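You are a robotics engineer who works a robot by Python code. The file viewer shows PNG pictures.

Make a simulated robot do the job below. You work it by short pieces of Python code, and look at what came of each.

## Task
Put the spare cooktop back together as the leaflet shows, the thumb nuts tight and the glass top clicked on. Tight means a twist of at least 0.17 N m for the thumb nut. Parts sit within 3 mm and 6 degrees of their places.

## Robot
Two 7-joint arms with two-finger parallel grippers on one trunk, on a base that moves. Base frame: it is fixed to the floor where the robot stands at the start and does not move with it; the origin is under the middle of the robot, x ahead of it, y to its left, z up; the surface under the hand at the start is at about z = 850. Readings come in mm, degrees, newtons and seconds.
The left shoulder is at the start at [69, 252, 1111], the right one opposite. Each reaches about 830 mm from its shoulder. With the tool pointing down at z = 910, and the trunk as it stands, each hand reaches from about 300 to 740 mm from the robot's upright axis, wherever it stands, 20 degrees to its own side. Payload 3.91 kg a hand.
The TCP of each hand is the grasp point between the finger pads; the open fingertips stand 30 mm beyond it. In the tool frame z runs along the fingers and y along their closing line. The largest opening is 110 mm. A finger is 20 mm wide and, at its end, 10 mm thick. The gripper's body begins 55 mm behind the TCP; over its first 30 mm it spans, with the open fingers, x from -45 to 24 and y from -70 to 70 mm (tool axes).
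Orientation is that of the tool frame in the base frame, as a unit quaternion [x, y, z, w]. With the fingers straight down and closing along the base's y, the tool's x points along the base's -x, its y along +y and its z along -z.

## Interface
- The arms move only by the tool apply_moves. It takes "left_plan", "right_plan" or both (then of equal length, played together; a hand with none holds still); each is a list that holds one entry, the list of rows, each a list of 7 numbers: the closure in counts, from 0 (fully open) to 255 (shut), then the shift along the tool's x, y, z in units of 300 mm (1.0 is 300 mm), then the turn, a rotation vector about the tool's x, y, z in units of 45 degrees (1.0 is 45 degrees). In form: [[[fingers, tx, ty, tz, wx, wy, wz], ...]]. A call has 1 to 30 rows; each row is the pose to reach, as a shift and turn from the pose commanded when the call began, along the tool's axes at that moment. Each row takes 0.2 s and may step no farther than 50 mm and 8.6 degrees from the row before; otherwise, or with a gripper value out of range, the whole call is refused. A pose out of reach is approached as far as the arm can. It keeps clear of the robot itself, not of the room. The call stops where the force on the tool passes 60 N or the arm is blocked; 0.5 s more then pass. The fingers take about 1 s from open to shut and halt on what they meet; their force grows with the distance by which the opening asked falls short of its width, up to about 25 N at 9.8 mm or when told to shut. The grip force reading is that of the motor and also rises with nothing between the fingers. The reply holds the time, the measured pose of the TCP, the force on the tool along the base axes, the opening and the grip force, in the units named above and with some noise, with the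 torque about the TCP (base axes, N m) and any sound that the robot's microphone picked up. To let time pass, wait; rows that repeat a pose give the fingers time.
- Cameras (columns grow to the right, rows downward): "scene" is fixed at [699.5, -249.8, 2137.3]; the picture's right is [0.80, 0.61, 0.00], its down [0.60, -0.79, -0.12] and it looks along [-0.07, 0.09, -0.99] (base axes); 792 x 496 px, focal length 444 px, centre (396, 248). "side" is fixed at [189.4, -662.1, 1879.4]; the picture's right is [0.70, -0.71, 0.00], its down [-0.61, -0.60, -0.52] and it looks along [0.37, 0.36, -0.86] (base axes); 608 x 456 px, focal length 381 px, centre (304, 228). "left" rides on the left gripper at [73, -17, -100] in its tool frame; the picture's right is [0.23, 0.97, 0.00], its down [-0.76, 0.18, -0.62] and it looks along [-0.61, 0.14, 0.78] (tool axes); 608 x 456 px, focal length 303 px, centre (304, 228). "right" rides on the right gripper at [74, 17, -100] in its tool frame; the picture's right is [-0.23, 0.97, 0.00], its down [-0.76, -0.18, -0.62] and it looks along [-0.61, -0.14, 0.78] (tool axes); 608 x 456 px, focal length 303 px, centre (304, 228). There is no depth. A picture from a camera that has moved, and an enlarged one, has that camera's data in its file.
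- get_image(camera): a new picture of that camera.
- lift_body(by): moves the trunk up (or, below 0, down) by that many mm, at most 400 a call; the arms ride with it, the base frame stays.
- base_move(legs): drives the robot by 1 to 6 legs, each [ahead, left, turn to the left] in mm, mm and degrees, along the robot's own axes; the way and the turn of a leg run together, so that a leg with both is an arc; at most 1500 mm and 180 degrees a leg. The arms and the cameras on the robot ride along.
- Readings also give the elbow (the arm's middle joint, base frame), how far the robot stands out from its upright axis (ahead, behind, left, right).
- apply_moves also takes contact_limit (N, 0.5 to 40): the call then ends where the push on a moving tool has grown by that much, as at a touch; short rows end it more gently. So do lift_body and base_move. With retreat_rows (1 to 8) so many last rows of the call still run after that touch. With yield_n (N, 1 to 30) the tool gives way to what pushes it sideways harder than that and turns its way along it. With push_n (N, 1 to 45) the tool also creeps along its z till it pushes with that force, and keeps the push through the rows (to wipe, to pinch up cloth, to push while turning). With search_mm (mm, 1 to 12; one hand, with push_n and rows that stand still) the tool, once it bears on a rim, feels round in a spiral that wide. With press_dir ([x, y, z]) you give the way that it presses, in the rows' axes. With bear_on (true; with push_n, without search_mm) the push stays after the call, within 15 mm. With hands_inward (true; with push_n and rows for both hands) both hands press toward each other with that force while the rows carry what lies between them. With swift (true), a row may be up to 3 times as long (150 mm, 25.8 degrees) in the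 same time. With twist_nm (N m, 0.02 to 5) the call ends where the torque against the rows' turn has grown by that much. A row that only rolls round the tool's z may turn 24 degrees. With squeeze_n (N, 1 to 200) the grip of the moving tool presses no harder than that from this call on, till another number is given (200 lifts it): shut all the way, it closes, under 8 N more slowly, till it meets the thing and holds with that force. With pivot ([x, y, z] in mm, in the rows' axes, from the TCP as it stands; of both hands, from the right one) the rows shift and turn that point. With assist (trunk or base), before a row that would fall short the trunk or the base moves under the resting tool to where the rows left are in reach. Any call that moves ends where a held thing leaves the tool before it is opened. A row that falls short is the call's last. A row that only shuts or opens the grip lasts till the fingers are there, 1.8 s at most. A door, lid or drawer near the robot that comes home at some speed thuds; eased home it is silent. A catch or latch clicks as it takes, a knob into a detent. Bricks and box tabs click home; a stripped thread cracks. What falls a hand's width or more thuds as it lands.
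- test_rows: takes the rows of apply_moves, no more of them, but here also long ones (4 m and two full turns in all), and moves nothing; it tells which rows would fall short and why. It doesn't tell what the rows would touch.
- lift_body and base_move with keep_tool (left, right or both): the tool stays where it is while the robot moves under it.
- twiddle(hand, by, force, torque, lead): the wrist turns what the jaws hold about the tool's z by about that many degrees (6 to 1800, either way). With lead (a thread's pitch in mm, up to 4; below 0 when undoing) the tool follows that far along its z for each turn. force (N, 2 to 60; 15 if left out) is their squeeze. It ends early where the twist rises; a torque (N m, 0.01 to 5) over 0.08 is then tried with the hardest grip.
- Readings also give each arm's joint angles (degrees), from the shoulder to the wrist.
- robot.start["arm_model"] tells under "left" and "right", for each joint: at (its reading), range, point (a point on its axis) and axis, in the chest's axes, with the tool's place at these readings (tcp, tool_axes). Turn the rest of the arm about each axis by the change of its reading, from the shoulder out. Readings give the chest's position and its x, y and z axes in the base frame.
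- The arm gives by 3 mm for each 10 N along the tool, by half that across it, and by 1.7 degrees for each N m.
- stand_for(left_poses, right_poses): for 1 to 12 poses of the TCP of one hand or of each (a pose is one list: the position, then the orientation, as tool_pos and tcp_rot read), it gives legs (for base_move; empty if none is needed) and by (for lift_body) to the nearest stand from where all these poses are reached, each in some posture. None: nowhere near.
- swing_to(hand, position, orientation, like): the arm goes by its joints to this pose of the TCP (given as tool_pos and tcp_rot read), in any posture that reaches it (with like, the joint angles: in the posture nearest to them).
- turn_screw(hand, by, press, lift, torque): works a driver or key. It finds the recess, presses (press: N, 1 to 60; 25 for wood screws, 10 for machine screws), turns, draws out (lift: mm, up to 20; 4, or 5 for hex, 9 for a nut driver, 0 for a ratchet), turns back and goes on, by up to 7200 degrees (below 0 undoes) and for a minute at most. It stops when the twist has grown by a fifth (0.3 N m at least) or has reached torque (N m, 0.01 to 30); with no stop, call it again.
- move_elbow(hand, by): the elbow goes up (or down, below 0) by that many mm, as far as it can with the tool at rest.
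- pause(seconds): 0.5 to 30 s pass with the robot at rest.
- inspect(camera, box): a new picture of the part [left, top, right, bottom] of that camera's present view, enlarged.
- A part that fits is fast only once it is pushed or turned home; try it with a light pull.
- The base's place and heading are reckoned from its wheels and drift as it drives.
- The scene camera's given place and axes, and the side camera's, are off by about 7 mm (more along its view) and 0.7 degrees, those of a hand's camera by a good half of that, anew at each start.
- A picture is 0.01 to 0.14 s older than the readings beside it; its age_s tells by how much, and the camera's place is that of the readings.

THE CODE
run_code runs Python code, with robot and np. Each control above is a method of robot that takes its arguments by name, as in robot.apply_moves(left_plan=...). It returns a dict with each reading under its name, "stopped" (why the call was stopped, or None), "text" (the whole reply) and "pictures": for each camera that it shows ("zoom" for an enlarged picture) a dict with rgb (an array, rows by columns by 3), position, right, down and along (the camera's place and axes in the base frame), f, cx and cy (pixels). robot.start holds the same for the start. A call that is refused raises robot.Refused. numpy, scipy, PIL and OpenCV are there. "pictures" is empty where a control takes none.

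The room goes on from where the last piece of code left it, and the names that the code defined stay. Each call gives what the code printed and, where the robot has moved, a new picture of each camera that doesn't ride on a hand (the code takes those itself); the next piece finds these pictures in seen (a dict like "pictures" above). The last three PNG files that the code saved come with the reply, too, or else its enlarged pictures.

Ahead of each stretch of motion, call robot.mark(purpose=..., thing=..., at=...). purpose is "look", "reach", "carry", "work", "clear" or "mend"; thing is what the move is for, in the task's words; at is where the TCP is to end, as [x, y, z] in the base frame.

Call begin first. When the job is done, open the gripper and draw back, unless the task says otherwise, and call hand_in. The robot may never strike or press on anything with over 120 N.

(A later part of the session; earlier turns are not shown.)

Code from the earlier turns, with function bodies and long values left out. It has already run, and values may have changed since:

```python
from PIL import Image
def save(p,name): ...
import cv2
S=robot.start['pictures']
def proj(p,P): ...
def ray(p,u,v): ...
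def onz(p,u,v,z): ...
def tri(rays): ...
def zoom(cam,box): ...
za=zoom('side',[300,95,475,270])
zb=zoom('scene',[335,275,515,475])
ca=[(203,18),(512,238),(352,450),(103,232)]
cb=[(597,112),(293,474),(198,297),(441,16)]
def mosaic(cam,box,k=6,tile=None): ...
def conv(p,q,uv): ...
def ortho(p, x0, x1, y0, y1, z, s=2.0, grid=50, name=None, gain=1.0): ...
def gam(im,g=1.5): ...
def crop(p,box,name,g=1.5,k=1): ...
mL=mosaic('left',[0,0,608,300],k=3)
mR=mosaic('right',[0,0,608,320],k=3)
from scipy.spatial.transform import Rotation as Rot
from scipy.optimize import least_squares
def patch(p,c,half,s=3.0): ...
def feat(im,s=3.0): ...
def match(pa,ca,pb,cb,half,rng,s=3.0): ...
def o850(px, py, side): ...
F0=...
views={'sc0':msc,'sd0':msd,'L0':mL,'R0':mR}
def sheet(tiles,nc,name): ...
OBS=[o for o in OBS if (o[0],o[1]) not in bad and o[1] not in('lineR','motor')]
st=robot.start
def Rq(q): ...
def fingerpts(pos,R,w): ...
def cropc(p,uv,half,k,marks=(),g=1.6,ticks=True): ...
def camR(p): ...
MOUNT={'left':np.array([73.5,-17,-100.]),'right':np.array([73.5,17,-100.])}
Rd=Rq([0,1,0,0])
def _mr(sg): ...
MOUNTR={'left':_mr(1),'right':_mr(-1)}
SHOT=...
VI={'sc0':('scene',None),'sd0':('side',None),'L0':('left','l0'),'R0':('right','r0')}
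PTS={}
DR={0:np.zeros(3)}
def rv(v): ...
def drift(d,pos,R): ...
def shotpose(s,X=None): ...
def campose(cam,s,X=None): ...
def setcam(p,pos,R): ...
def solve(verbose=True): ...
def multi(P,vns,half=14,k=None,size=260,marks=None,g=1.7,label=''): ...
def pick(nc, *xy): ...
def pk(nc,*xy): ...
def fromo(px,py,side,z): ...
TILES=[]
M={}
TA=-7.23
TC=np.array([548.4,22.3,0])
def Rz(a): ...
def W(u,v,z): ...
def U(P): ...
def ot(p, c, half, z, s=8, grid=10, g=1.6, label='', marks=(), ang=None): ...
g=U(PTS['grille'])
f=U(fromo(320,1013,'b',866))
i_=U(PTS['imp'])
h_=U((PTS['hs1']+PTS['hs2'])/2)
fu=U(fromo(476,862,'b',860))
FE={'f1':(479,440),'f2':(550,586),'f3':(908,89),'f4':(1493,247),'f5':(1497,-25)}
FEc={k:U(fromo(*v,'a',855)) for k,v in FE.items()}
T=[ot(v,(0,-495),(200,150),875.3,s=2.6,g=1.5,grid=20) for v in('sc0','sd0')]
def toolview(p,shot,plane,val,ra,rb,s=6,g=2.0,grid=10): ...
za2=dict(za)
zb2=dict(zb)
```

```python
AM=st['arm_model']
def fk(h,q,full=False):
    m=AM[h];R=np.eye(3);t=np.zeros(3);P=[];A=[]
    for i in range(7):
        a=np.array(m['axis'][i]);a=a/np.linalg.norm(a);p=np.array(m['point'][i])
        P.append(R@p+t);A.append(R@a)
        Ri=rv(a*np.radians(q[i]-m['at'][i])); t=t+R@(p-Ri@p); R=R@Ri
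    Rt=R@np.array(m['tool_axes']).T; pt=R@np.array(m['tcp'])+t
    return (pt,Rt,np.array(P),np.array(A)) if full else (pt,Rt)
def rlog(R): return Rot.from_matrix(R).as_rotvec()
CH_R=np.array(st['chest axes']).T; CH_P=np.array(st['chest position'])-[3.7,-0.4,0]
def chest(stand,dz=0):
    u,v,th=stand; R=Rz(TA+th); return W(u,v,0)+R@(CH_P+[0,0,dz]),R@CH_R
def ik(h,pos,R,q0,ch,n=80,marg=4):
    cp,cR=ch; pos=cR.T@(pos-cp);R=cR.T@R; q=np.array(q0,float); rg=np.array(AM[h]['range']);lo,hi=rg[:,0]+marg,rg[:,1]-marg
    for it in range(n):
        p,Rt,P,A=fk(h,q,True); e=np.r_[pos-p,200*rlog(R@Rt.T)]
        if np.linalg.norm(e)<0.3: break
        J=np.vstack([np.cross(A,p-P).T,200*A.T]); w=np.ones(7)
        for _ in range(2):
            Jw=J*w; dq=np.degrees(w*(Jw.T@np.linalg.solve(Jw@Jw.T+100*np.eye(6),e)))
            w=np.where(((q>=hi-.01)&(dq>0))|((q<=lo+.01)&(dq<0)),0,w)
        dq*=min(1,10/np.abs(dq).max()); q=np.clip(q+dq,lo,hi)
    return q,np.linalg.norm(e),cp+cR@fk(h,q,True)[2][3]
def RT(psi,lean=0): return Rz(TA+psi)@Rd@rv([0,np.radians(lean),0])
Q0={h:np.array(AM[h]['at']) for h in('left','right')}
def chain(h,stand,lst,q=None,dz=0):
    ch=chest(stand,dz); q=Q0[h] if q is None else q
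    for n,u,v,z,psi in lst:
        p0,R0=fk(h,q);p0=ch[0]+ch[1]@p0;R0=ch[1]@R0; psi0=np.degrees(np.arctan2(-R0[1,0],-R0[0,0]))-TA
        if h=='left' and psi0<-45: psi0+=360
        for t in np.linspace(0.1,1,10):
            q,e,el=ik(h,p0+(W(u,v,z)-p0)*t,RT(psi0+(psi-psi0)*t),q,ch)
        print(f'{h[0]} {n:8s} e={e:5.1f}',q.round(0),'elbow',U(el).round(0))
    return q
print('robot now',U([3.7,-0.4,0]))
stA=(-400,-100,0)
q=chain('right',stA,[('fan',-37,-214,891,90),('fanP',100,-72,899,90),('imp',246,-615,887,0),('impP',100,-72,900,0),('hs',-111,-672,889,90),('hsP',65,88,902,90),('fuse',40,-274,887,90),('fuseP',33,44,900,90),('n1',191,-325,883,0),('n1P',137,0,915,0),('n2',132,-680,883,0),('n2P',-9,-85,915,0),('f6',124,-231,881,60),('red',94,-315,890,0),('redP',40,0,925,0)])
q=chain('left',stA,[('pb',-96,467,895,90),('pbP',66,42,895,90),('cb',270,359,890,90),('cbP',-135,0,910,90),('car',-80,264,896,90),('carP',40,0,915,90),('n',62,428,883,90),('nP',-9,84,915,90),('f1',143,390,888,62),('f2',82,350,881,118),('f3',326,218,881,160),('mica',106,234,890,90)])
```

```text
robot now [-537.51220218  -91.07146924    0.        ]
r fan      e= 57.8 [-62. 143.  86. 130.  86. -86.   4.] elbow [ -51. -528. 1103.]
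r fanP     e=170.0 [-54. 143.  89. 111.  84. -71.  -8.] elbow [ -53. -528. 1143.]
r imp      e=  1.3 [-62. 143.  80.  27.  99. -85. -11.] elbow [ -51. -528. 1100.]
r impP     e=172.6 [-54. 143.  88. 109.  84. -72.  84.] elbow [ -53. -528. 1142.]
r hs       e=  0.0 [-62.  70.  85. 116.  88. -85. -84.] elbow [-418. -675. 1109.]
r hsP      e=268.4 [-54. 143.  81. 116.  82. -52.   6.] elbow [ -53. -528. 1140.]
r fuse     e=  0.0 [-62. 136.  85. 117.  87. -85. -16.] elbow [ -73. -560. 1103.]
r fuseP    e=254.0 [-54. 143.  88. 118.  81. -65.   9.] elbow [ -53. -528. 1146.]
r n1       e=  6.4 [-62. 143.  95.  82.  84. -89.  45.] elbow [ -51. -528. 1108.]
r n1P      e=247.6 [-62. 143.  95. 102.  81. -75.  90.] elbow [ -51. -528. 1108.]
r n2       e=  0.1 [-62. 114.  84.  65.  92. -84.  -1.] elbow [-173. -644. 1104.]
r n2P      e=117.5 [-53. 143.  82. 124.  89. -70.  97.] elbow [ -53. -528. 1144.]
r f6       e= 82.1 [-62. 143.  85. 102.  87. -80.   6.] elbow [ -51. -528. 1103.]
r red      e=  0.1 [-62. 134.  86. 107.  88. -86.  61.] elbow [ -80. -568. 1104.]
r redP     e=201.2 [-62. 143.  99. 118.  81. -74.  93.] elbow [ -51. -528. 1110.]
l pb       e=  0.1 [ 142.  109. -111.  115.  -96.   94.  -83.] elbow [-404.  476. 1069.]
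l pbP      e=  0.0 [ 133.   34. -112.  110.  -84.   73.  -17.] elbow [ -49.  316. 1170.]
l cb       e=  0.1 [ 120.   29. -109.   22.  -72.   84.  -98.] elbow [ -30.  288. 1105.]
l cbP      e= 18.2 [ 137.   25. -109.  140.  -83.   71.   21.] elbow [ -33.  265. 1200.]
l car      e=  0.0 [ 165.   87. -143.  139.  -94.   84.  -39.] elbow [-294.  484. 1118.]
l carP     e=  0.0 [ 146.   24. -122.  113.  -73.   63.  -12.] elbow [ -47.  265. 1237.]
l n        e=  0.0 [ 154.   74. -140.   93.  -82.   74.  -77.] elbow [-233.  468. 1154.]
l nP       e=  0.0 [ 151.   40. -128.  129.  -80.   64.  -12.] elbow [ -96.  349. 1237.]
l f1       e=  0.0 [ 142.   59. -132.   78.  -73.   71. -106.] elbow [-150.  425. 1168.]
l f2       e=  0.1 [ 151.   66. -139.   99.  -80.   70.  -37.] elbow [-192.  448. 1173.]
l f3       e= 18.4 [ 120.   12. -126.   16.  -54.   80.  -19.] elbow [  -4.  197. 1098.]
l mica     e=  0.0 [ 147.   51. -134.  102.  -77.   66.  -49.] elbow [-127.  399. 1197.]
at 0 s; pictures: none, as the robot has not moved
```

```python
def wd(h,stand,u,v,z,dz=0):
    cp,cR=chest(stand,dz); sh=cp+cR@np.array(AM[h]['point'][1]); return np.linalg.norm(W(u,v,z+190)-sh)
RA=[('fan',-37,-214,891,90),('fanP',100,-72,899,90),('imp',246,-615,887,0),('impP',100,-72,900,0),('hs',-111,-672,889,90),('hsP',65,88,902,90),('fuse',40,-274,887,90),('fuseP',33,44,900,90),('n1',191,-325,883,0),('n1P',137,0,915,0),('n2',132,-680,883,0),('n2P',-9,-85,915,0),('f6',124,-231,881,60),('red',94,-315,890,0),('redP',40,0,925,0)]
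LA=[('pb',-96,467,895,90),('pbP',66,42,895,90),('cb',270,339,890,90),('cbP',-135,-20,910,90),('car',-80,264,896,90),('carP',40,0,915,90),('n',62,428,883,90),('nP',-9,84,915,90),('f1',143,390,888,62),('f2',82,350,881,118),('mica',106,234,890,90)]
best=[]
for u in range(-440,-330,10):
  for v in range(-200,0,10):
    for th in range(-20,21,5):
        d=[wd('right',(u,v,th),*a[1:4]) for a in RA]+[wd('left',(u,v,th),*a[1:4]) for a in LA]
        best.append((min(630-max(d),min(d)-225),u,v,th,round(min(d)),round(max(d))))
best.sort(reverse=True);print(best[:8])
stA=(-385,-115,0)
qr=np.array([135,45,-110,115,88,-78,0.])
q=chain('right',stA,RA,qr)
q=chain('left',stA,LA)
for h in Q0:
    for a in(2,20,140,144):
        q=Q0[h].copy();q[3]=a;P=fk(h,q,True)[2];print(h,a,np.linalg.norm(P[5]-P[1]).round())
```

```text
[(np.float64(22.98535353326639), -350, -90, 5, 248, 603), (np.float64(22.946556955123242), -360, -70, 5, 250, 607), (np.float64(22.40905928934552), -360, -60, 5, 247, 605), (np.float64(21.911568602904538), -350, -100, 5, 247, 606), (np.float64(20.36465428777342), -360, -80, 5, 254, 610), (np.float64(19.459812993503874), -360, -50, 5, 245, 611), (np.float64(19.24447493851855), -350, -80, 5, 244, 600), (np.float64(17.63031854059568), -360, -90, 5, 257, 612)]
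r fan      e=  0.0 [ 131.   31. -108.  131.   90.  -75.    8.] elbow [ -23. -511. 1163.]
r fanP     e=  0.0 [ 126.    4. -103.   85.   99.  -78.  -11.] elbow [  12. -362. 1146.]
r imp      e=  0.1 [ 123.   43. -110.   42.  105.  -81.   -2.] elbow [ -57. -573. 1118.]
r impP     e=  0.0 [ 129.    4. -106.   85.  102.  -76.   78.] elbow [  11. -359. 1160.]
r hs       e=  0.1 [ 143.  115. -111.  120.   82.  -95.  -83.] elbow [-419. -681. 1055.]
r hsP      e= 16.9 [114. -19. -88.  61.  84. -89.  -8.] elbow [ -16. -230. 1087.]
r fuse     e=  0.0 [112.  42. -88. 120.  84. -90. -12.] elbow [ -54. -568. 1080.]
r fuseP    e=  0.0 [114. -13. -88.  76.  85. -92.  -1.] elbow [  -3. -262. 1084.]
r n1       e=  0.0 [111.  36. -85.  85.  84. -90.  49.] elbow [ -34. -536. 1074.]
r n1P      e=  0.0 [115. -10. -85.  59.  84. -93.  70.] elbow [   2. -277. 1091.]
r n2       e=  0.3 [109.  69. -82.  73.  87. -87.   3.] elbow [-176. -668. 1089.]
r n2P      e=  0.0 [113.   9. -85. 109.  85. -96.  99.] elbow [  12. -392. 1076.]
r f6       e=  0.0 [112.  30. -87.  98.  84. -90.   8.] elbow [ -18. -505. 1074.]
r red      e=  0.1 [111.  45. -85. 110.  84. -91.  65.] elbow [ -64. -580. 1075.]
r redP     e=  0.0 [115.  -5. -85.  85.  86. -95.  90.] elbow [   8. -306. 1090.]
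l pb       e=  0.1 [ 143.  112. -110.  114.  -97.   95.  -86.] elbow [-404.  457. 1062.]
l pbP      e=  0.0 [ 134.   37. -113.  114.  -84.   73.  -16.] elbow [ -45.  316. 1173.]
l cb       e=  0.0 [ 123.   36. -111.   39.  -73.   81.  -90.] elbow [ -35.  312. 1119.]
l cbP      e= 24.4 [ 140.   21. -110.  140.  -81.   69.   23.] elbow [ -16.  228. 1215.]
l car      e=  3.0 [ 166.   94. -141.  140.  -95.   90.  -43.] elbow [-308.  470. 1089.]
l carP     e=  0.0 [ 147.   27. -123.  117.  -75.   62.  -11.] elbow [ -40.  265. 1241.]
l n        e=  0.0 [ 157.   78. -142.   94.  -83.   76.  -78.] elbow [-236.  459. 1146.]
l nP       e=  0.0 [ 153.   44. -129.  132.  -81.   64.  -12.] elbow [ -95.  350. 1236.]
l f1       e=  0.0 [ 145.   61. -135.   80.  -74.   71. -107.] elbow [-151.  419. 1169.]
l f2       e=  0.1 [ 154.   69. -141.  100.  -81.   71.  -38.] elbow [-196.  442. 1168.]
l mica     e=  0.3 [ 149.   55. -135.  105.  -78.   67.  -49.] elbow [-129.  398. 1195.]
left 2 641.0
left 20 641.0
left 140 276.0
left 144 256.0
right 2 641.0
right 20 641.0
right 140 276.0
right 144 256.0
at 0 s; pictures: none, as the robot has not moved
```

```python
LOG=[];LAST=dict(st);STAND=0
CMD={h:(np.array(st[h+'_tool_pos'],float),Rd.copy()) for h in('left','right')}
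GRIP={'left':0,'right':0}
def cnt(w): return float(np.clip(255*(1-w/110),0,255))
def meas(h,r=None):
    r=r or LAST; return np.array(r[h+'_tool_pos'],float),Rq(r[h+'_tcp_rot'])
def toW(pos,R): return drift(DR[STAND],pos,R)
def toRob(pos,R):
    d=DR[STAND];Ri=Rz(-d[2]); return Ri@(pos-[550+d[0],d[1],0])+[550,0,0],Ri@R
def psi_of(R): return (np.degrees(np.arctan2(R[1,1],R[0,1]))-90-TA+180)%360-180
def show(r,hs=('left','right')):
    global LAST
    if 'left_tool_pos' in r: LAST=r; LOG.append({k:v for k,v in r.items() if k!='pictures'})
    extra=[l for l in r['text'].split('\n') if not any(l.startswith(k) for k in('left_','right_','time','trunk travel','robot x','stands out','chest'))]
    print('t',r.get('time'),'stopped:',r['stopped'],extra)
    for h in hs:
        p,R=meas(h);pw,Rw=toW(p,R)
        print(f' {h[0]} uvz',U(pw).round(1),'psi %.1f'%psi_of(Rw),'tilt',np.degrees(Rz(-TA)@Rw[:,2])[:2].round(1),'m-c',(p-CMD[h][0]).round(1),np.degrees(rlog(R@CMD[h][1].T)).round(1),'w',r[h+'_width'],'gf',r[h+'_grip_force'],'F',r[h+'_ft_force'],'T',r[h+'_torque'],'q',np.round(r[h+'_joint angles']).astype(int).tolist())
def sync(hs=('left','right')):
    for h in hs: CMD[h]=meas(h)
def drive(u,v,th,**kw):
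    global STAND
    x,y,hd=LAST['robot x, y, heading']
    pt,Rt=toRob(W(u,v,0),Rz(TA+th)); a=np.degrees(np.arctan2(Rt[1,0],Rt[0,0]))-hd
    d=Rz(-hd)@(pt-[x,y,0])
    # the leg is an arc: undo its mean turn
    if abs(a)>0.1: d=Rz(-a/2)@d*(np.radians(a)/2)/np.sin(np.radians(a)/2)
    print('leg',d[:2].round(1),round(a,1))
    r=robot.base_move(legs=[[float(d[0]),float(d[1]),float(a)]],**kw)
    x2,y2,hd2=r['robot x, y, heading']
    for h in CMD:
        p,R=CMD[h];CMD[h]=(Rz(hd2-hd)@(p-[x,y,0])+[x2,y2,0],Rz(hd2-hd)@R)
    DR[STAND+1]=DR[STAND].copy();STAND+=1
    show(r);print(r['robot x, y, heading'],'wanted',pt[:2].round(1),r['chest position'],r['stands out'])
    return r
def mark(purpose,thing,uvz):
    robot.mark(purpose=purpose,thing=thing,at=[float(round(x,1)) for x in toRob(W(*uvz),np.eye(3))[0]])
stA=(-400,-125,10)
robot.mark(purpose='reach',thing='fan frame',at=[float(x) for x in W(-37,-214,891)])
r=drive(*stA)
print(r['text'])
```

```text
leg [130.9 -54.1] 2.8
t 1.9 stopped: None []
 l uvz [  25.7  -39.7 1157.5] psi 10.0 tilt [ 0.2 -0.1] m-c [ 5.2  2.3 -1.4] [-0.1 -0.2  0.3] w 109.7 gf 0.1 F [-0.8, 0.3, 0.6] T [0.01, -0.01, -0.02] q [150, 14, -88, 90, -59, 99, -101]
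 r uvz [ -34.9 -358.8 1166.4] psi 9.9 tilt [0.1 0. ] m-c [5.8 1.1 1.3] [ 0.  -0.1  0.2] w 110.0 gf 0.1 F [0.1, -0.4, -0.6] T [-0.01, -0.02, 0.01] q [30, 129, 33, 124, 140, -90, 46]
[136.2, -52.5, 2.4] wanted [135.8 -51.4] [188.5, -49.7, 1120.2] [477.0, 300.0, 363.0, 580.0]
time: 1.9
left_tool_pos: [568.9, -20.3, 1157.5]
left_tcp_rot: [-0.024, 1.0, -0.001, 0.002]
left_ft_force: [-0.8, 0.3, 0.6]
left_torque: [0.01, -0.01, -0.02]
left_width: 109.7
left_grip_force: 0.1
left_joint angles: [150.2, 13.9, -87.5, 89.9, -59.4, 99.3, -100.7]
left_elbow: [471.5, 265.1, 1281.4]
right_tool_pos: [468.6, -329.3, 1166.4]
right_tcp_rot: [-0.023, 1.0, 0.0, 0.001]
right_ft_force: [0.1, -0.4, -0.6]
right_torque: [-0.01, -0.02, 0.01]
right_width: 110.0
right_grip_force: 0.1
right_joint angles: [29.6, 129.1, 32.9, 124.4, 139.8, -90.0, 46.1]
right_elbow: [252.6, -547.2, 1333.9]
trunk travel left (down, up): [-375.0, 139.0]
robot x, y, heading: [136.2, -52.5, 2.4]
stands out: [477.0, 300.0, 363.0, 580.0]
chest position: [188.5, -49.7, 1120.2]
chest axes: [[0.8742, 0.0398, -0.484], [-0.0457, 0.999, -0.0003], [0.4834, 0.0223, 0.8751]]
at 2 s; pictures: scene, side
```

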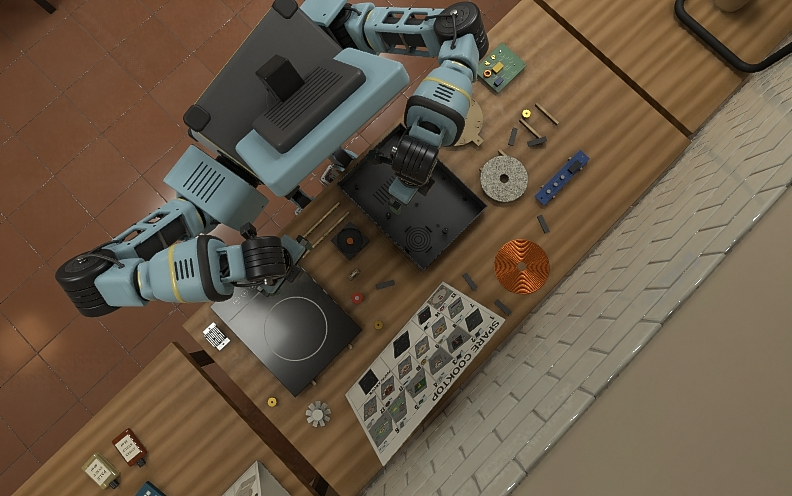

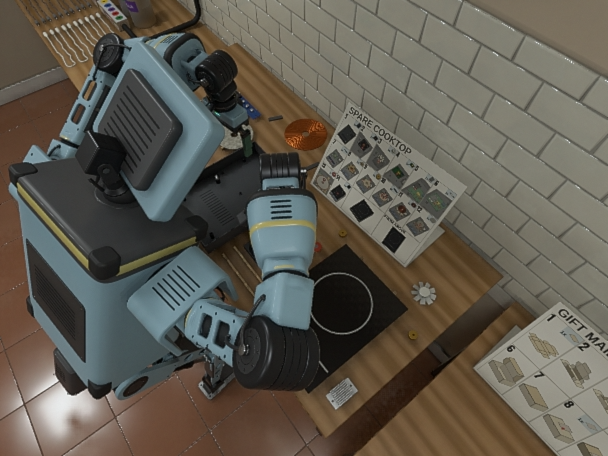

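```python
def toolfromcam(h,p):
    R=camR(p)@MOUNTR[h].T; return np.array(p['position'])-R@MOUNT[h],R
for h in('left','right'):
    p=S[h];a,b=toolfromcam(h,p);print('start',h,a.round(1),st[h+'_tool_pos'],np.degrees(rlog(b@Rq(st[h+'_tcp_rot']).T)).round(2))
    p=robot.get_image(camera=h)['pictures'][h];a,b=toolfromcam(h,p);print('now',h,a.round(1),LAST[h+'_tool_pos'],np.degrees(rlog(b@meas(h)[1].T)).round(2),p['age_s'])
    cp=np.array(LAST['chest position']);cR=np.array(LAST['chest axes']).T;pf,Rf=fk(h,LAST[h+'_joint angles']);print('  fk',(cp+cR@pf).round(1))
REF={n:('sc0',PTS[n].copy(),F0[n][3]) for n in PTS}
ACTIVE=set(PTS)
NS=[0]
def shot(h,k=3,rows=330):
    NS[0]+=1; s=f'{h[0]}{NS[0]}';vn=s.upper()
    m=mosaic(h,[0,0,608,rows],k=k); pos,R=toolfromcam(h,m)
    SHOT[s]=dict(hand=h,pos=pos,R=R,w=LAST[h+'_width'],stand=STAND,sig=0.5); views[vn]=m; VI[vn]=(h,s); setcam(m,*campose(h,s))
    return vn
def automatch(vn,rng=4,thr=0.8,names=None,name=None,add=True):
    p=views[vn] if isinstance(vn,str) else vn;out=[];T=[]
    for n in sorted(names or ACTIVE):
        rvn,_,hf=REF[n];c=PTS[n];u=proj(p,c)
        if (c-p['position'])@p['along']<50 or not(20<u[0]<p['rgb'].shape[1]-20 and 20<u[1]<p['rgb'].shape[0]-20): continue
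        d=c-p['position']
        if -d[2]/np.linalg.norm(d)<0.5: continue
        uv0=[o[2] for o in OBS if o[0]==rvn and o[1]==n][0]; c0=onz(views[rvn],*uv0,c[2])
        q,m=match(views[rvn],c0,p,c,hf,rng)
        if m>thr and np.abs(q-c).max()<rng-0.4:
            out.append((n,q-c,m,proj(p,q)))
            t=np.hstack([cv2.resize(gam(patch(views[rvn],c0,hf+4)),(90,90)),cv2.resize(gam(patch(p,q,hf+4)),(90,90))]).copy();cv2.putText(t,n,(2,12),0,0.45,(0,255,0),1);T.append(t)
    print(vn if isinstance(vn,str) else '',' '.join(f'{n}({d[0]:.1f},{d[1]:.1f};{m:.2f})' for n,d,m,_ in out))
    if add:
        for n,d,m,uv in out: OBS.append([vn,n,uv,m])
    if name and T: sheet(T,8,name)
    return out
a=shot('left');b=shot('right')
automatch(a,12,0.8,name='a.png');automatch(b,12,0.8,name='b.png')
Image.fromarray(gam(np.vstack([views[a]['rgb'],views[b]['rgb']]),1.3)).resize((1216,1320)).save('c.png')
```

```text
start left [ 432.7   11.8 1157.8] [432.1, 11.6, 1158.9] [-0.06  0.1  -0.05]
now left [ 569.7  -20.5 1157.5] [568.9, -20.3, 1157.5] [ 0.07  0.13 -0.04] 0.104
  fk [ 568.3  -20.2 1158. ]
start right [ 317.3 -291.7 1167.4] [318.4, -291.7, 1165.1] [-0.06  0.01  0.07]
now right [ 467.8 -328.1 1166.2] [468.6, -329.3, 1166.4] [-0.04  0.18  0.05] 0.089
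  fk [ 468.5 -329.2 1166.2]
L1 cb2(3.6,-3.0;0.93) ear1(3.8,-2.4;0.87) grille(3.4,-2.1;0.98) hub(4.2,-2.2;0.91) nutL(4.1,-3.1;0.87) nutR1(3.1,-2.6;0.97) pad1(3.5,-2.4;0.86) red(3.3,-2.5;0.82) ventL(3.9,-1.9;0.95)
R2 grille(0.9,-1.0;0.96) hs1(0.7,-1.6;0.92) nutR1(1.0,-1.3;0.97) nutR2(1.1,-1.9;0.93) red(1.1,-1.2;0.87)
at 2 s; pictures: a.png, b.png, c.png
```

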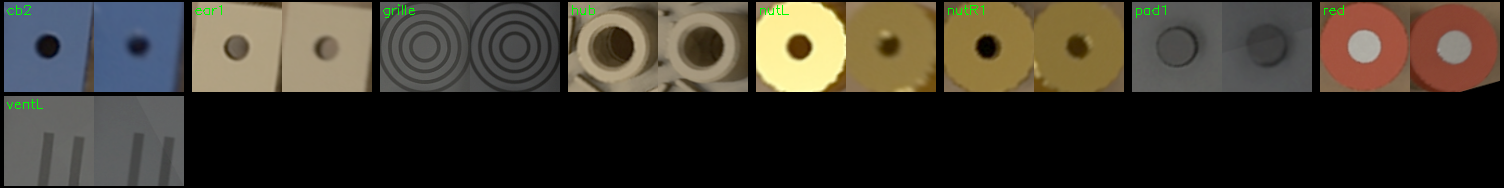

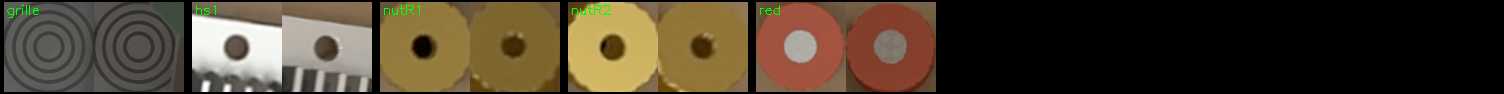

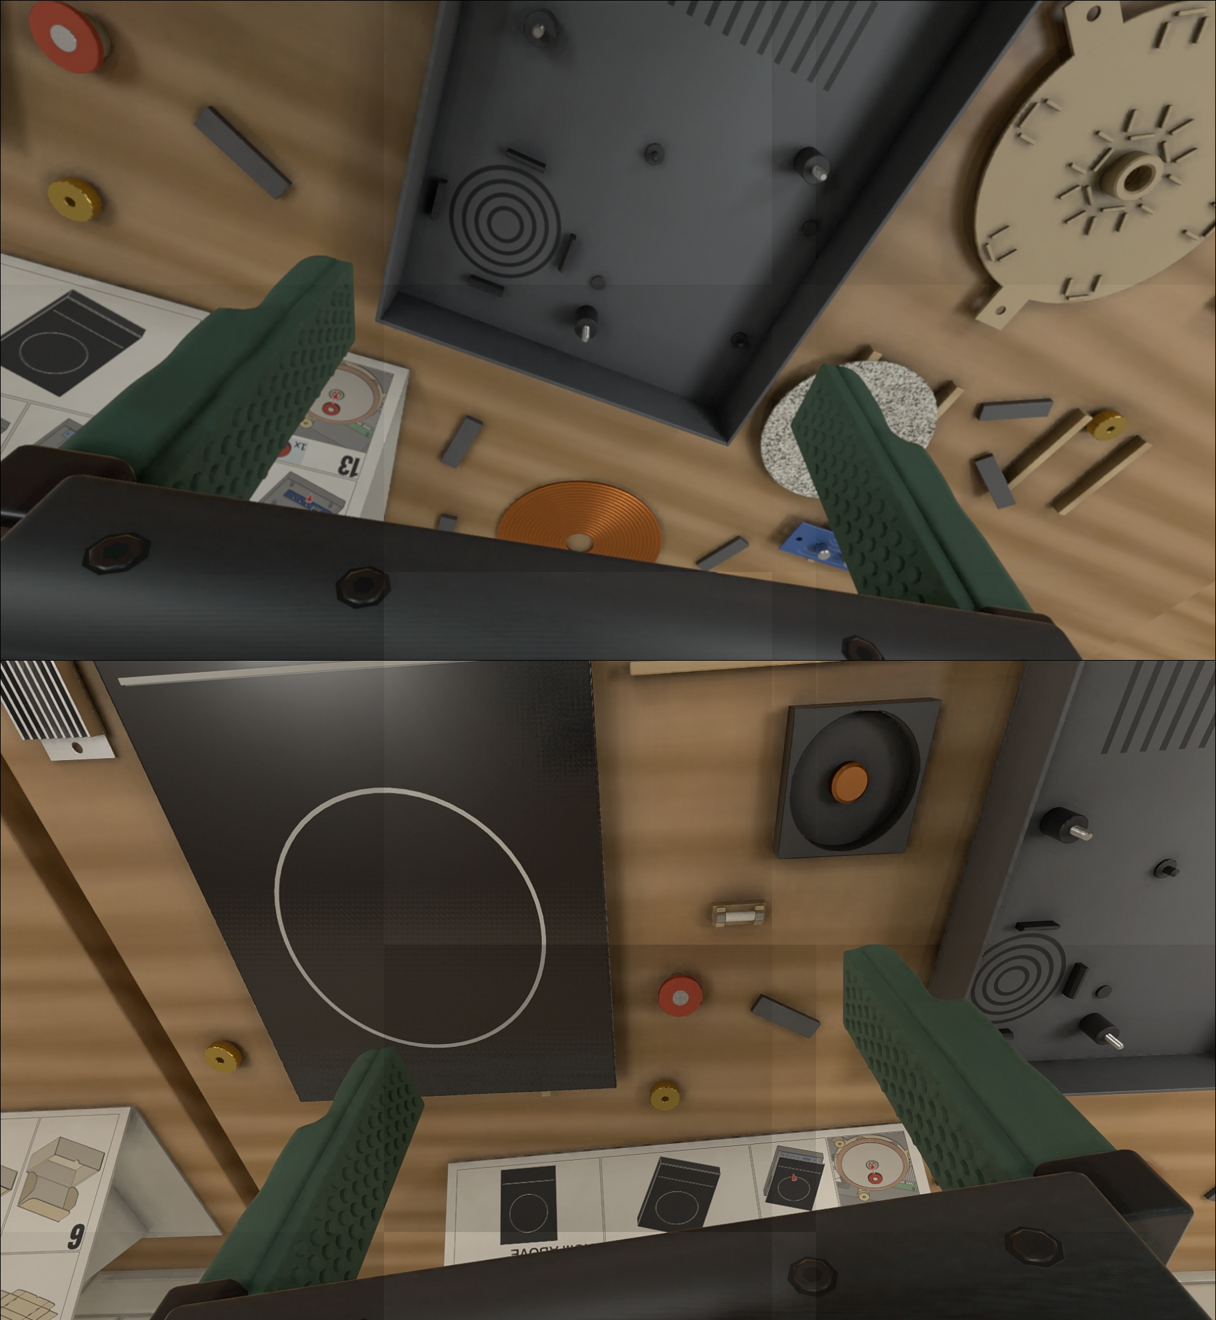

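```python
def avgpose(a,b): return (a[0]+b[0])/2, rv(rlog(b[1]@a[1].T)/2)@a[1]
for s,h,p in(('l0','left',S['left']),('r0','right',S['right'])):
    SHOT[s]['pos'],SHOT[s]['R']=avgpose(toolfromcam(h,p),meas(h,st));SHOT[s]['sig']=0.55
for s in('l1','r2'):
    SHOT[s]['pos'],SHOT[s]['R']=avgpose((SHOT[s]['pos'],SHOT[s]['R']),meas(SHOT[s]['hand']));SHOT[s]['sig']=0.55
def shot(h,k=3,rows=330):
    NS[0]+=1; s=f'{h[0]}{NS[0]}';vn=s.upper()
    m=mosaic(h,[0,0,608,rows],k=k); pos,R=avgpose(toolfromcam(h,m),meas(h))
    SHOT[s]=dict(hand=h,pos=pos,R=R,w=LAST[h+'_width'],stand=STAND,sig=0.55,cmd=(CMD[h][0].copy(),CMD[h][1].copy())); views[vn]=m; VI[vn]=(h,s); setcam(m,*campose(h,s))
    return vn
sg=solve()
for h in CMD: CMD[h]=(meas(h)[0],Rz(2.65)@Rd)
from scipy.ndimage import gaussian_filter1d
def dense(h,wps,rad=30,start=None):
    """wps: list of (pos, R, width or None) in the robot's frame -> dense smoothed path"""
    p0,R0=start or CMD[h]; g0=GRIP[h]; P=[p0];Rs=[R0];Gs=[g0]
    for p,R,g in wps:
        g=Gs[-1] if g is None else g; a,Ra,ga=P[-1],Rs[-1],Gs[-1]
        w=R[1] if isinstance(R,tuple) else rlog(R@Ra.T)
        n=max(2,int(max(np.linalg.norm(p-a),np.degrees(np.linalg.norm(w))*3)))
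        for t in np.arange(1,n+1)/n: P.append(a+(p-a)*t);Rs.append(rv(w*t)@Ra);Gs.append(ga+(g-ga)*t)
    P=np.array(P);Q=Rot.from_matrix(np.array(Rs)).as_quat()
    for i in range(1,len(Q)):
        if Q[i]@Q[i-1]<0: Q[i]*=-1
    def sm(A):
        if rad<=0 or len(wps)<2: return A
        k=min(len(A)-1,int(4*rad/2.5)); B=np.vstack([2*A[0]-A[k:0:-1],A,2*A[-1]-A[-2:-k-2:-1]])
        return gaussian_filter1d(B,min(rad/2.5,k/4),axis=0)[k:k+len(A)]
    P=sm(P);Q=sm(Q);return P,Rot.from_quat(Q/np.linalg.norm(Q,axis=1,keepdims=True)),np.array(Gs)
def cost(D,vmax,wmax=7.8):
    P,R,G=D; dw=(R[1:]*R[:-1].inv()).as_rotvec()
    return np.r_[0,np.cumsum(np.maximum(np.maximum(np.linalg.norm(np.diff(P,axis=0),axis=1)/vmax,np.degrees(np.linalg.norm(dw,axis=1))/wmax),1e-6))]
def prof(n):
    v=np.minimum(1,np.minimum(np.arange(1,n+1)/2.5,np.arange(n,0,-1)/3.0)); return np.cumsum(v)
def nrows(c):
    n=1
    while prof(n)[-1]<c: n+=1
    return n
def sample(D,c,n):
    P,R,G=D;s=prof(n);s=s/s[-1]*c[-1];ix=np.interp(s,c,np.arange(len(c)));out=[]
    for x in ix:
        i=min(int(x),len(c)-2);t=x-i
        out.append((P[i]+(P[i+1]-P[i])*t,rv((R[i+1]*R[i].inv()).as_rotvec()*t)@R[i].as_matrix(),G[i]+(G[i+1]-G[i])*t))
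    return out
def torows(h,poses):
    p0,R0=CMD[h];rows=[];prev=np.zeros(3)
    for p,R,g in poses:
        w=rlog(R0.T@R);a=np.linalg.norm(w)
        if a>1e-6:
            w2=w*(1-2*np.pi/a)
            if np.linalg.norm(w2-prev)<np.linalg.norm(w-prev): w=w2
        prev=w; rows.append([float(g),*map(float,R0.T@(p-p0)/300),*map(float,np.degrees(w)/45)])
    return rows
def plan(paths,vmax=44,rad=30):
    D={h:dense(h,w,rad) for h,w in paths.items()};C={h:cost(D[h],vmax) for h in D}
    n=max(nrows(c[-1]) for c in C.values())
    return {h:sample(D[h],C[h],n) for h in D}
def run(poses,test=False,**kw):
    n=len(next(iter(poses.values())))
    if test:
        for i in range(0,1):
            k=max(1,int(np.ceil(n/30))); r=robot.test_rows(**{h+'_plan':[torows(h,P[k-1::k][:29]+P[-1:])] for h,P in poses.items()});print(n,'rows:',r['text'])
        return r
    for i in range(0,n,30):
        r=robot.apply_moves(**{h+'_plan':[torows(h,P[i:i+30])] for h,P in poses.items()},**kw)
        for h,P in poses.items():
            p,R,g=P[i:i+30][-1];GRIP[h]=g
            CMD[h]=(p,R)
        if r['stopped']: break
    show(r,list(poses))
    if r['stopped'] or kw.get('push_n'):
        for h in poses: CMD[h]=(meas(h)[0],CMD[h][1] if np.degrees(np.linalg.norm(rlog(meas(h)[1]@CMD[h][1].T)))<1 else meas(h)[1])
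    return r
def wp(u,v,z,psi,w=None,lean=0):
    p,R=toRob(W(u,v,z),RT(psi,lean)); return (p,R,None if w is None else cnt(w))
PL=plan({'left':[wp(-96,467,985,90,34)],'right':[wp(-37,-214,975,90,94)]})
run(PL,test=True)
r=robot.test_rows(right_plan=[torows('right',[wp(-37,-214,975,90,94),wp(-37,-214,891,90,94),wp(-37,-214,975,90,94),wp(100,-72,975,90,94),wp(100,-72,899,90,94),wp(65,88,960,90,94)])]);print(r['text'])
```

```text
rms 0.11 big: [('sc0', ('r0', (-1, 1)), [-0.8, 0.2])]
scene [-1.98 -3.75  3.11  0.39  0.13 -0.31] [1.95 1.9  2.25 0.1  0.1  0.09]
side [ 2.58 -0.76 -2.75  0.1  -0.28  0.03] [1.64 1.48 2.04 0.08 0.09 0.09]
left [ 2.81  2.04  2.6  -0.28  0.23  0.29] [0.3  0.44 0.68 0.11 0.09 0.08]
right [-0.83 -1.96 -3.14 -0.   -0.28  0.03] [0.34 0.46 0.72 0.11 0.09 0.08]
tip [ 9.61  0.6  30.08] [0.14 0.23 0.4 ]
drift 1 [-2.97  1.49  0.09] [0.75 0.68 0.07]
{'l0': [-0.03, -0.01, -0.25, -0.01, -0.02, -0.0], 'r0': [0.05, 0.01, 0.02, -0.0, -0.0, -0.01], 'l1': [-0.3, 0.08, 0.19, 0.03, 0.02, -0.02], 'r2': [0.3, -0.08, -0.11, 0.0, -0.0, -0.01]}
15 rows: every row is in reach
right hand would fall short: row 4, 5, 6 (row 4: joint 2 at its end (1 is at the shoulder); short by 121.0 mm and 0.0 degrees; the last pose is in reach with the trunk moved by 50.0 mm; with assist the robot looks for a place from which the rows are in reach)
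at 2 s; pictures: scene, side
```

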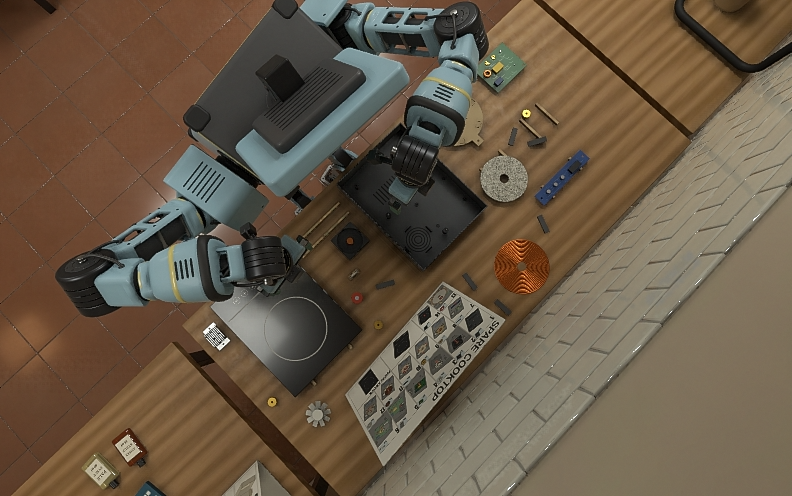

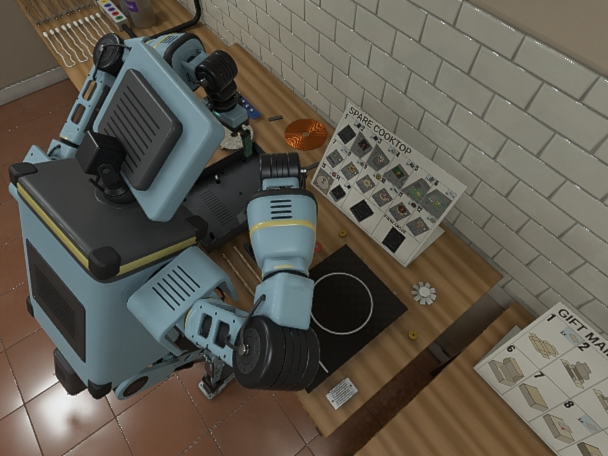

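```python
UV0={'grille':(99.7,-72.3,858.3),'ventL':(-47.1,72.6,858.3),'ventL2':(-86.1,72.1,858.3),'ventR':(-86.0,-70.6,858.3),'pad1':(111.7,-1.9,858.7),'pad2':(23.9,110.1,858.7),'plus':(-138.5,-528.7,875.3),'nutR1':(190.7,-325.5,862.3),'ear2':(-128.1,348.7,864.3),'cb2':(269.5,269.0,862.3)}
def anchor():
    global TA,TC
    A=np.array(list(UV0.values()));B=np.array([PTS[k] for k in UV0]);a=A-A.mean(0);b=B-B.mean(0)
    TA=np.degrees(np.arctan2((a[:,0]*b[:,1]-a[:,1]*b[:,0]).sum(),(a[:,:2]*b[:,:2]).sum()))
    TC=(B[:6]-A[:6]@Rz(TA).T).mean(0); print('TA',round(TA,3),'TC',TC.round(2),'res',np.abs(np.array([U(x) for x in B])-A).max(0).round(2))
anchor()
def chestnow():
    return toW(np.array(LAST['chest position']),np.array(LAST['chest axes']).T)
ch=chestnow()
qr,e,el=ik('right',W(-37,-214,1000),RT(90),[128,35,-105,125,90,-75,8],ch);print(qr.round(),e)
q0=np.array(LAST['right_joint angles'])
for t in np.linspace(0,1,9):
    p,R,P,A=fk('right',q0+(qr-q0)*t,True);print(U(ch[0]+ch[1]@p).round(),U(ch[0]+ch[1]@P[3]).round(),(Rz(-TA)@ch[1]@R[:,2]).round(2))
```

```text
TA -7.298 TC [548.7   22.31   0.03] res [0.27 0.58 0.06]
[141.  43. -96. 135. 108. -85.  10.] 0.011716942444571974
[ -38. -358. 1166.] [-225. -602. 1333.] [ 0. -0. -1.]
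[ -32. -406. 1149.] [-254. -649. 1278.] [ 0.03  0.15 -0.99]
[ -26. -424. 1118.] [-256. -678. 1214.] [ 0.04  0.3  -0.95]
[ -18. -410. 1085.] [-232. -688. 1153.] [ 0.01  0.43 -0.9 ]
[ -10. -370. 1059.] [-187. -680. 1111.] [-0.06  0.49 -0.87]
[ -10. -316. 1042.] [-130. -655. 1094.] [-0.13  0.48 -0.87]
[ -19. -264. 1030.] [ -74. -617. 1107.] [-0.16  0.38 -0.91]
[ -32. -227. 1016.] [ -32. -571. 1147.] [-0.12  0.22 -0.97]
[ -37. -214. 1000.] [ -13. -521. 1207.] [ 0.  0. -1.]
at 2 s; pictures: none, as the robot has not moved
```

```python
mark('reach','power board',(-96,467,985))
r=run(plan({'left':[wp(-96,467,985,90,34)]}))
mark('reach','fan frame',(-37,-214,891))
p,R,_=wp(-37,-214,985,90)
r=robot.swing_to(hand='right',position=p.tolist(),orientation=Rot.from_matrix(R).as_quat().tolist(),like=[130,35,-105,135,92,-76,10])
CMD['right']=(p,R);show(r)
print(r['chest position'])
a=shot('left');b=shot('right')
automatch(a,6,0.8,name='a.png');automatch(b,6,0.8,name='b.png')
Image.fromarray(gam(np.vstack([views[a]['rgb'],views[b]['rgb']]),1.3)).save('c.png')
```

```text
t 5.6 stopped: None ["left joints allow a turn about the tool's z of: [80.0, -250.0]"]
 l uvz [-95.2 467.9 984.2] psi 90.1 tilt [ 0.1 -0.1] m-c [ 0.9  0.8 -0.8] [-0.1 -0.1  0.1] w 34.1 gf 0.0 F [-0.5, -0.2, 0.0] T [-0.02, -0.03, 0.04] q [141, 89, -101, 104, -87, 100, -84]
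t 10.3 stopped: None []
 l uvz [-95.3 467.8 983.7] psi 90.1 tilt [ 0.1 -0.1] m-c [ 0.8  0.7 -1.3] [-0.1 -0.1  0.1] w 34.1 gf 0.0 F [-0.3, -0.4, 0.3] T [0.0, 0.0, -0.01] q [139, 89, -100, 104, -87, 100, -84]
 r uvz [ -37.8 -214.6  983.6] psi 90.0 tilt [0.1 0.2] m-c [-0.9 -0.5 -1.4] [ 0.2 -0.1  0. ] w 110.0 gf 0.0 F [-0.5, 1.2, -0.8] T [0.0, 0.01, 0.01] q [134, 44, -92, 136, 103, -88, 12]
[188.7, -49.0, 1121.3]
L3 pb2(0.1,0.8;0.97)
R4 ventR(-2.4,-1.5;0.89)
at 10 s; pictures: scene, side, a.png, b.png, c.png
```

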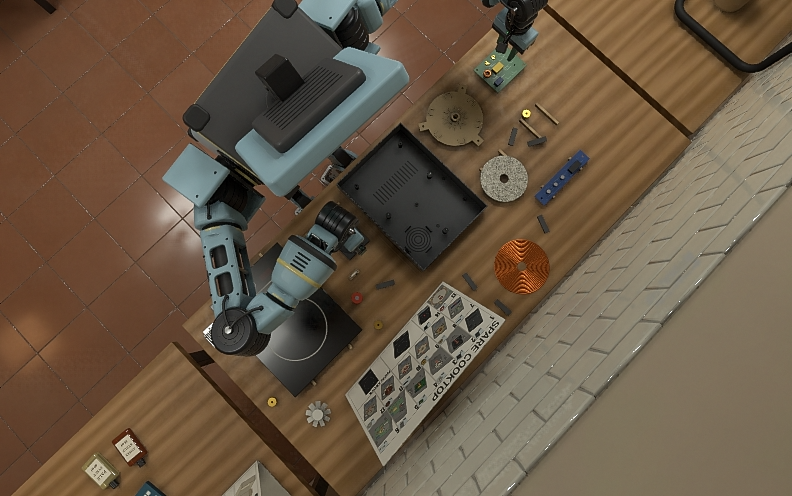

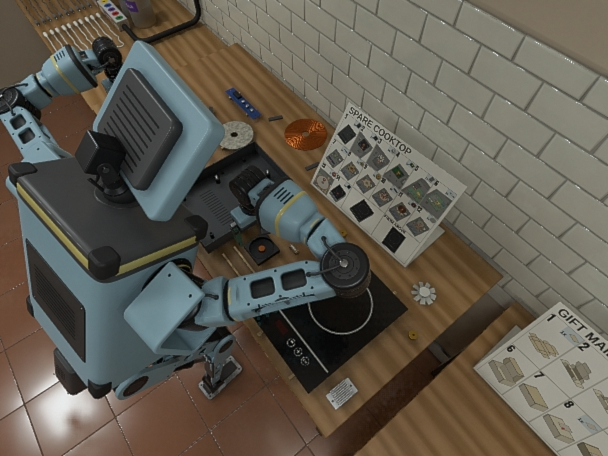

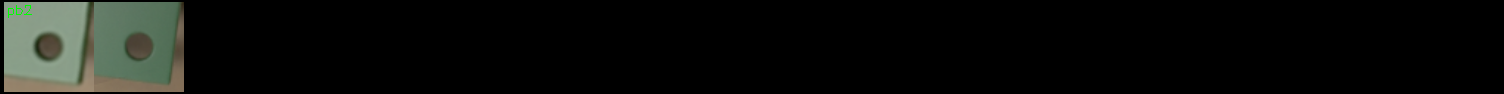

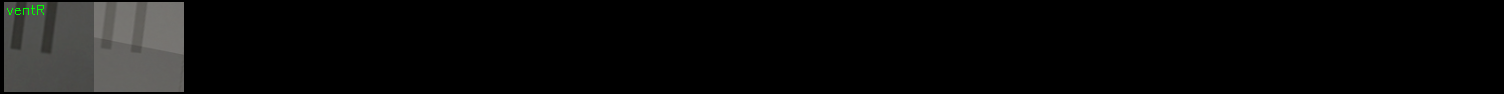

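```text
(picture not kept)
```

```python
def mosaic(cam,box,k=6):
    W_,H={'scene':(792,496)}.get(cam,(608,456))
    x0,y0,x1,y1=[int(b) for b in box]
    out=np.zeros(((y1-y0)*k,(x1-x0)*k,3),np.uint8)
    tw,th=W_//k-2,H//k-2
    base=robot.get_image(camera=cam)['pictures'][cam]
    for ty in range(y0,y1,th-6):
        for tx in range(x0,x1,tw-6):
            a=max(0,min(tx-2,W_-tw));b=max(0,min(ty-2,H-th))
            z=zoom(cam,[a,b,a+tw,b+th]); s=z['f']/base['f']
            M_=np.array([[s/k,0,(x0-base['cx'])*s+z['cx']+0.5*s/k-0.5],[0,s/k,(y0-base['cy'])*s+z['cy']+0.5*s/k-0.5]])
            zr=z['rgb']; u0,v0=[int(round(t)) for t in((a-base['cx'])*s+z['cx'],(b-base['cy'])*s+z['cy'])]
            sub=zr[max(v0,0):v0+int(th*s),max(u0,0):u0+int(tw*s)]
            gain=base['rgb'][b:b+th,a:a+tw].reshape(-1,3).mean(0)/np.maximum(sub.reshape(-1,3).mean(0),1)
            zr=np.clip(zr*gain,0,255).astype(np.uint8)
            w=cv2.warpAffine(zr,M_,(out.shape[1],out.shape[0]),flags=cv2.INTER_LINEAR|cv2.WARP_INVERSE_MAP)
            m=cv2.warpAffine(np.full(zr.shape[:2],255,np.uint8),M_,(out.shape[1],out.shape[0]),flags=cv2.INTER_LINEAR|cv2.WARP_INVERSE_MAP)==255
            out[m]=w[m]
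    p=dict(base);p['rgb']=out;p['f']=base['f']*k;p['cx']=(base['cx']-x0)*k;p['cy']=(base['cy']-y0)*k
    return p
for vn,h in(('L3','left'),('R4','right')): views[vn]['rgb']=mosaic(h,[0,0,608,330],3)['rgb']
def circ(u,v,z,r,a0=0,a1=360,n=None):
    t=np.radians(np.linspace(a0,a1,n or max(24,int(r*3*(a1-a0)/360)))); return np.stack([u+r*np.cos(t),v+r*np.sin(t),np.full_like(t,z)],1)
def seg(a,b,n=None):
    a=np.array(a,float);b=np.array(b,float);n=n or max(5,int(np.linalg.norm(b-a)/2)); return a+(b-a)*np.linspace(0.04,0.96,n)[:,None]
def rect(u,v,z,du,dv,sides='FLNR'):
    c={'F':((du,-dv),(du,dv)),'L':((du,dv),(-du,dv)),'N':((-du,dv),(-du,-dv)),'R':((-du,-dv),(du,-dv))}
    return [seg((u+c[s][0][0],v+c[s][0][1],z),(u+c[s][1][0],v+c[s][1][1],z)) for s in sides]
def place(C,ps):
    ps=list(ps)+[0]*(6-len(ps)); R=rv(np.radians([ps[4],ps[5],0]))@Rz(ps[3]); return (C@R.T+ps[:3])@Rz(TA).T+TC
def handmask(vn):
    p=views[vn];m=np.zeros(p['rgb'].shape[:2],np.uint8)
    if vn not in VI or VI[vn][1] is None: return m
    s=VI[vn][1];pos,R=shotpose(s);w=SHOT[s]['w']/2
    B=[((-11,11),(sg*(w-0.5),sg*(w+11)),(-40,30.5)) for sg in(1,-1)]+[((-11,11),(sg*(w-0.5),sg*(w+16)),(-55,3)) for sg in(1,-1)]+[((-45,25),(-66,66),(-75,-54))]
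    for xs,ys,zs in B:
        q=proj(p,np.array([[x,y,z] for x in xs for y in ys for z in zs])@R.T+pos); cv2.fillConvexPoly(m,cv2.convexHull(np.int32(np.clip(q,-5000,5000))),1)
    return m
def fit(vns,curves,ps,free=(0,1,3),rngs=(2.5,1.2,0.6),name=None,quiet=False,half=None,g=1.6):
    if isinstance(vns,str): vns=[vns]
    ps=np.array(list(ps)+[0]*(6-len(ps)),float);free=list(free)
    C=np.vstack(curves);Tn=np.vstack([np.gradient(c,axis=0) for c in curves]);Tn/=np.linalg.norm(Tn,axis=1,keepdims=True)
    IM={vn:cv2.GaussianBlur(np.log(views[vn]['rgb'].astype(np.float32)+15),(0,0),1.0) for vn in vns};MK={vn:handmask(vn) for vn in vns}
    for rg in rngs:
        data=[]
        for vn in vns:
            p=views[vn];P=place(C,ps);uv=proj(p,P);t=proj(p,place(C+0.1*Tn,ps))-uv;t/=np.linalg.norm(t,axis=1,keepdims=True);nn=np.stack([-t[:,1],t[:,0]],1)
            sc=p['f']/((P-p['position'])@p['along']);H_,W_=MK[vn].shape
            ok=(uv[:,0]>8)&(uv[:,0]<W_-8)&(uv[:,1]>8)&(uv[:,1]<H_-8)&(sc>0);ok[ok]&=MK[vn][uv[ok,1].astype(int),uv[ok,0].astype(int)]==0
            d=np.linspace(-1,1,41)[None]*np.maximum(rg*sc,2.5)[:,None];pr=0
            for o in(-0.6,0,0.6):
                q=uv[:,None]+nn[:,None]*d[...,None]+(t*o*sc[:,None])[:,None]-0.5;pr=pr+cv2.remap(IM[vn],q[...,0].astype(np.float32),q[...,1].astype(np.float32),cv2.INTER_CUBIC)/3
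            gr=np.linalg.norm(np.gradient(pr,axis=1),axis=2)/(d[:,1:2]-d[:,0:1]);gr=gaussian_filter1d(gr,1.0,axis=1)
            gw=gr*np.exp(-0.5*(np.linspace(-1,1,41)/0.9)**2);j=gw[:,2:-2].argmax(1)+2;i=np.arange(len(j))
            for _ in range(3): j=np.clip(j+(gr[i,j+1]>gr[i,j])-((gr[i,j-1]>gr[i,j])&(gr[i,j-1]>gr[i,j+1])).astype(int),1,39)
            a,b,c=gr[i,j-1],gr[i,j],gr[i,j+1];ok&=(b>=a)&(b>=c)&(b>0.012)
            off=d[i,j]+np.clip(0.5*(a-c)/(a-2*b+c-1e-9),-1,1)*(d[:,1]-d[:,0])
            data.append((p,ok,uv+nn*off[:,None],nn,sc))
        def res(x):
            q=ps.copy();q[free]=x;P=place(C,q)
            return np.concatenate([(((proj(p,P)-e)*nn).sum(1)/sc)[ok] for p,ok,e,nn,sc in data]+[(x-ps[free])*0.02])
        o=least_squares(res,ps[free],loss='cauchy',f_scale=max(0.15,rg/5));ps[free]=o.x
    r_=o.fun[:-len(free)]
    if not quiet: print('fit',vns,ps.round(2),'n',len(r_),'med %.2f'%np.median(np.abs(r_)),'in %.0f%%'%(100*np.mean(np.abs(r_)<0.35)))
    if name: overlay(vns,curves,ps,name,half,g)
    return ps
def overlay(vns,curves,ps,name=None,half=None,g=1.6,size=640,extra=()):
    global TILES
    TILES=[];P=[place(c,ps) for c in curves]+list(extra);A=np.vstack(P);c=(A.min(0)+A.max(0))/2
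    T=multi(c,vns,half or (np.linalg.norm(A.max(0)-A.min(0))/2+6),size=size,marks=P,g=g)
    if name: sheet(T,len(T),name)
    return T
FAN=rect(0,0,0,39.5,39.5)+[circ(0,0,0,36.7)]
pa=fit(['sc0','sd0','L0','R2'],FAN,(-37.2,-214.3,866,0),free=(0,1,2,3))
pb=fit('R4',FAN,pa,name='a.png')
PB=rect(0,0,0,51.6,63.7)+[circ(44,55.8,0,3.1),circ(-44,-55.8,0,3.1)]
pa=fit(['sc0','L0'],PB,(-94.3,478.7,863,0),free=(0,1,2,3))
pb=fit('L3',PB,pa,name='b.png')
TILES=[];T=[]
pos,R=shotpose('l3')
for k in((1,1),(-1,1),(1,-1)): T+=multi(pos+R@np.array([k[0]*9.6,k[1]*(34.1/2+.6),30]),['L3'],half=6,size=300,g=2)
sheet(T,3,'c.png')
```

```text
fit ['sc0', 'sd0', 'L0', 'R2'] [ -37.58 -214.8   865.73   -0.37    0.      0.  ] n 994 med 0.22 in 67%
fit ['R4'] [ -39.33 -215.66  865.73   -0.25    0.      0.  ] n 254 med 0.13 in 91%
fit ['sc0', 'L0'] [-94.3  479.39 862.81  -0.11   0.     0.  ] n 449 med 0.13 in 87%
fit ['L3'] [-94.44 479.78 862.81  -0.19   0.     0.  ] n 201 med 0.10 in 97%
at 10 s; pictures: a.png, b.png, c.png
```

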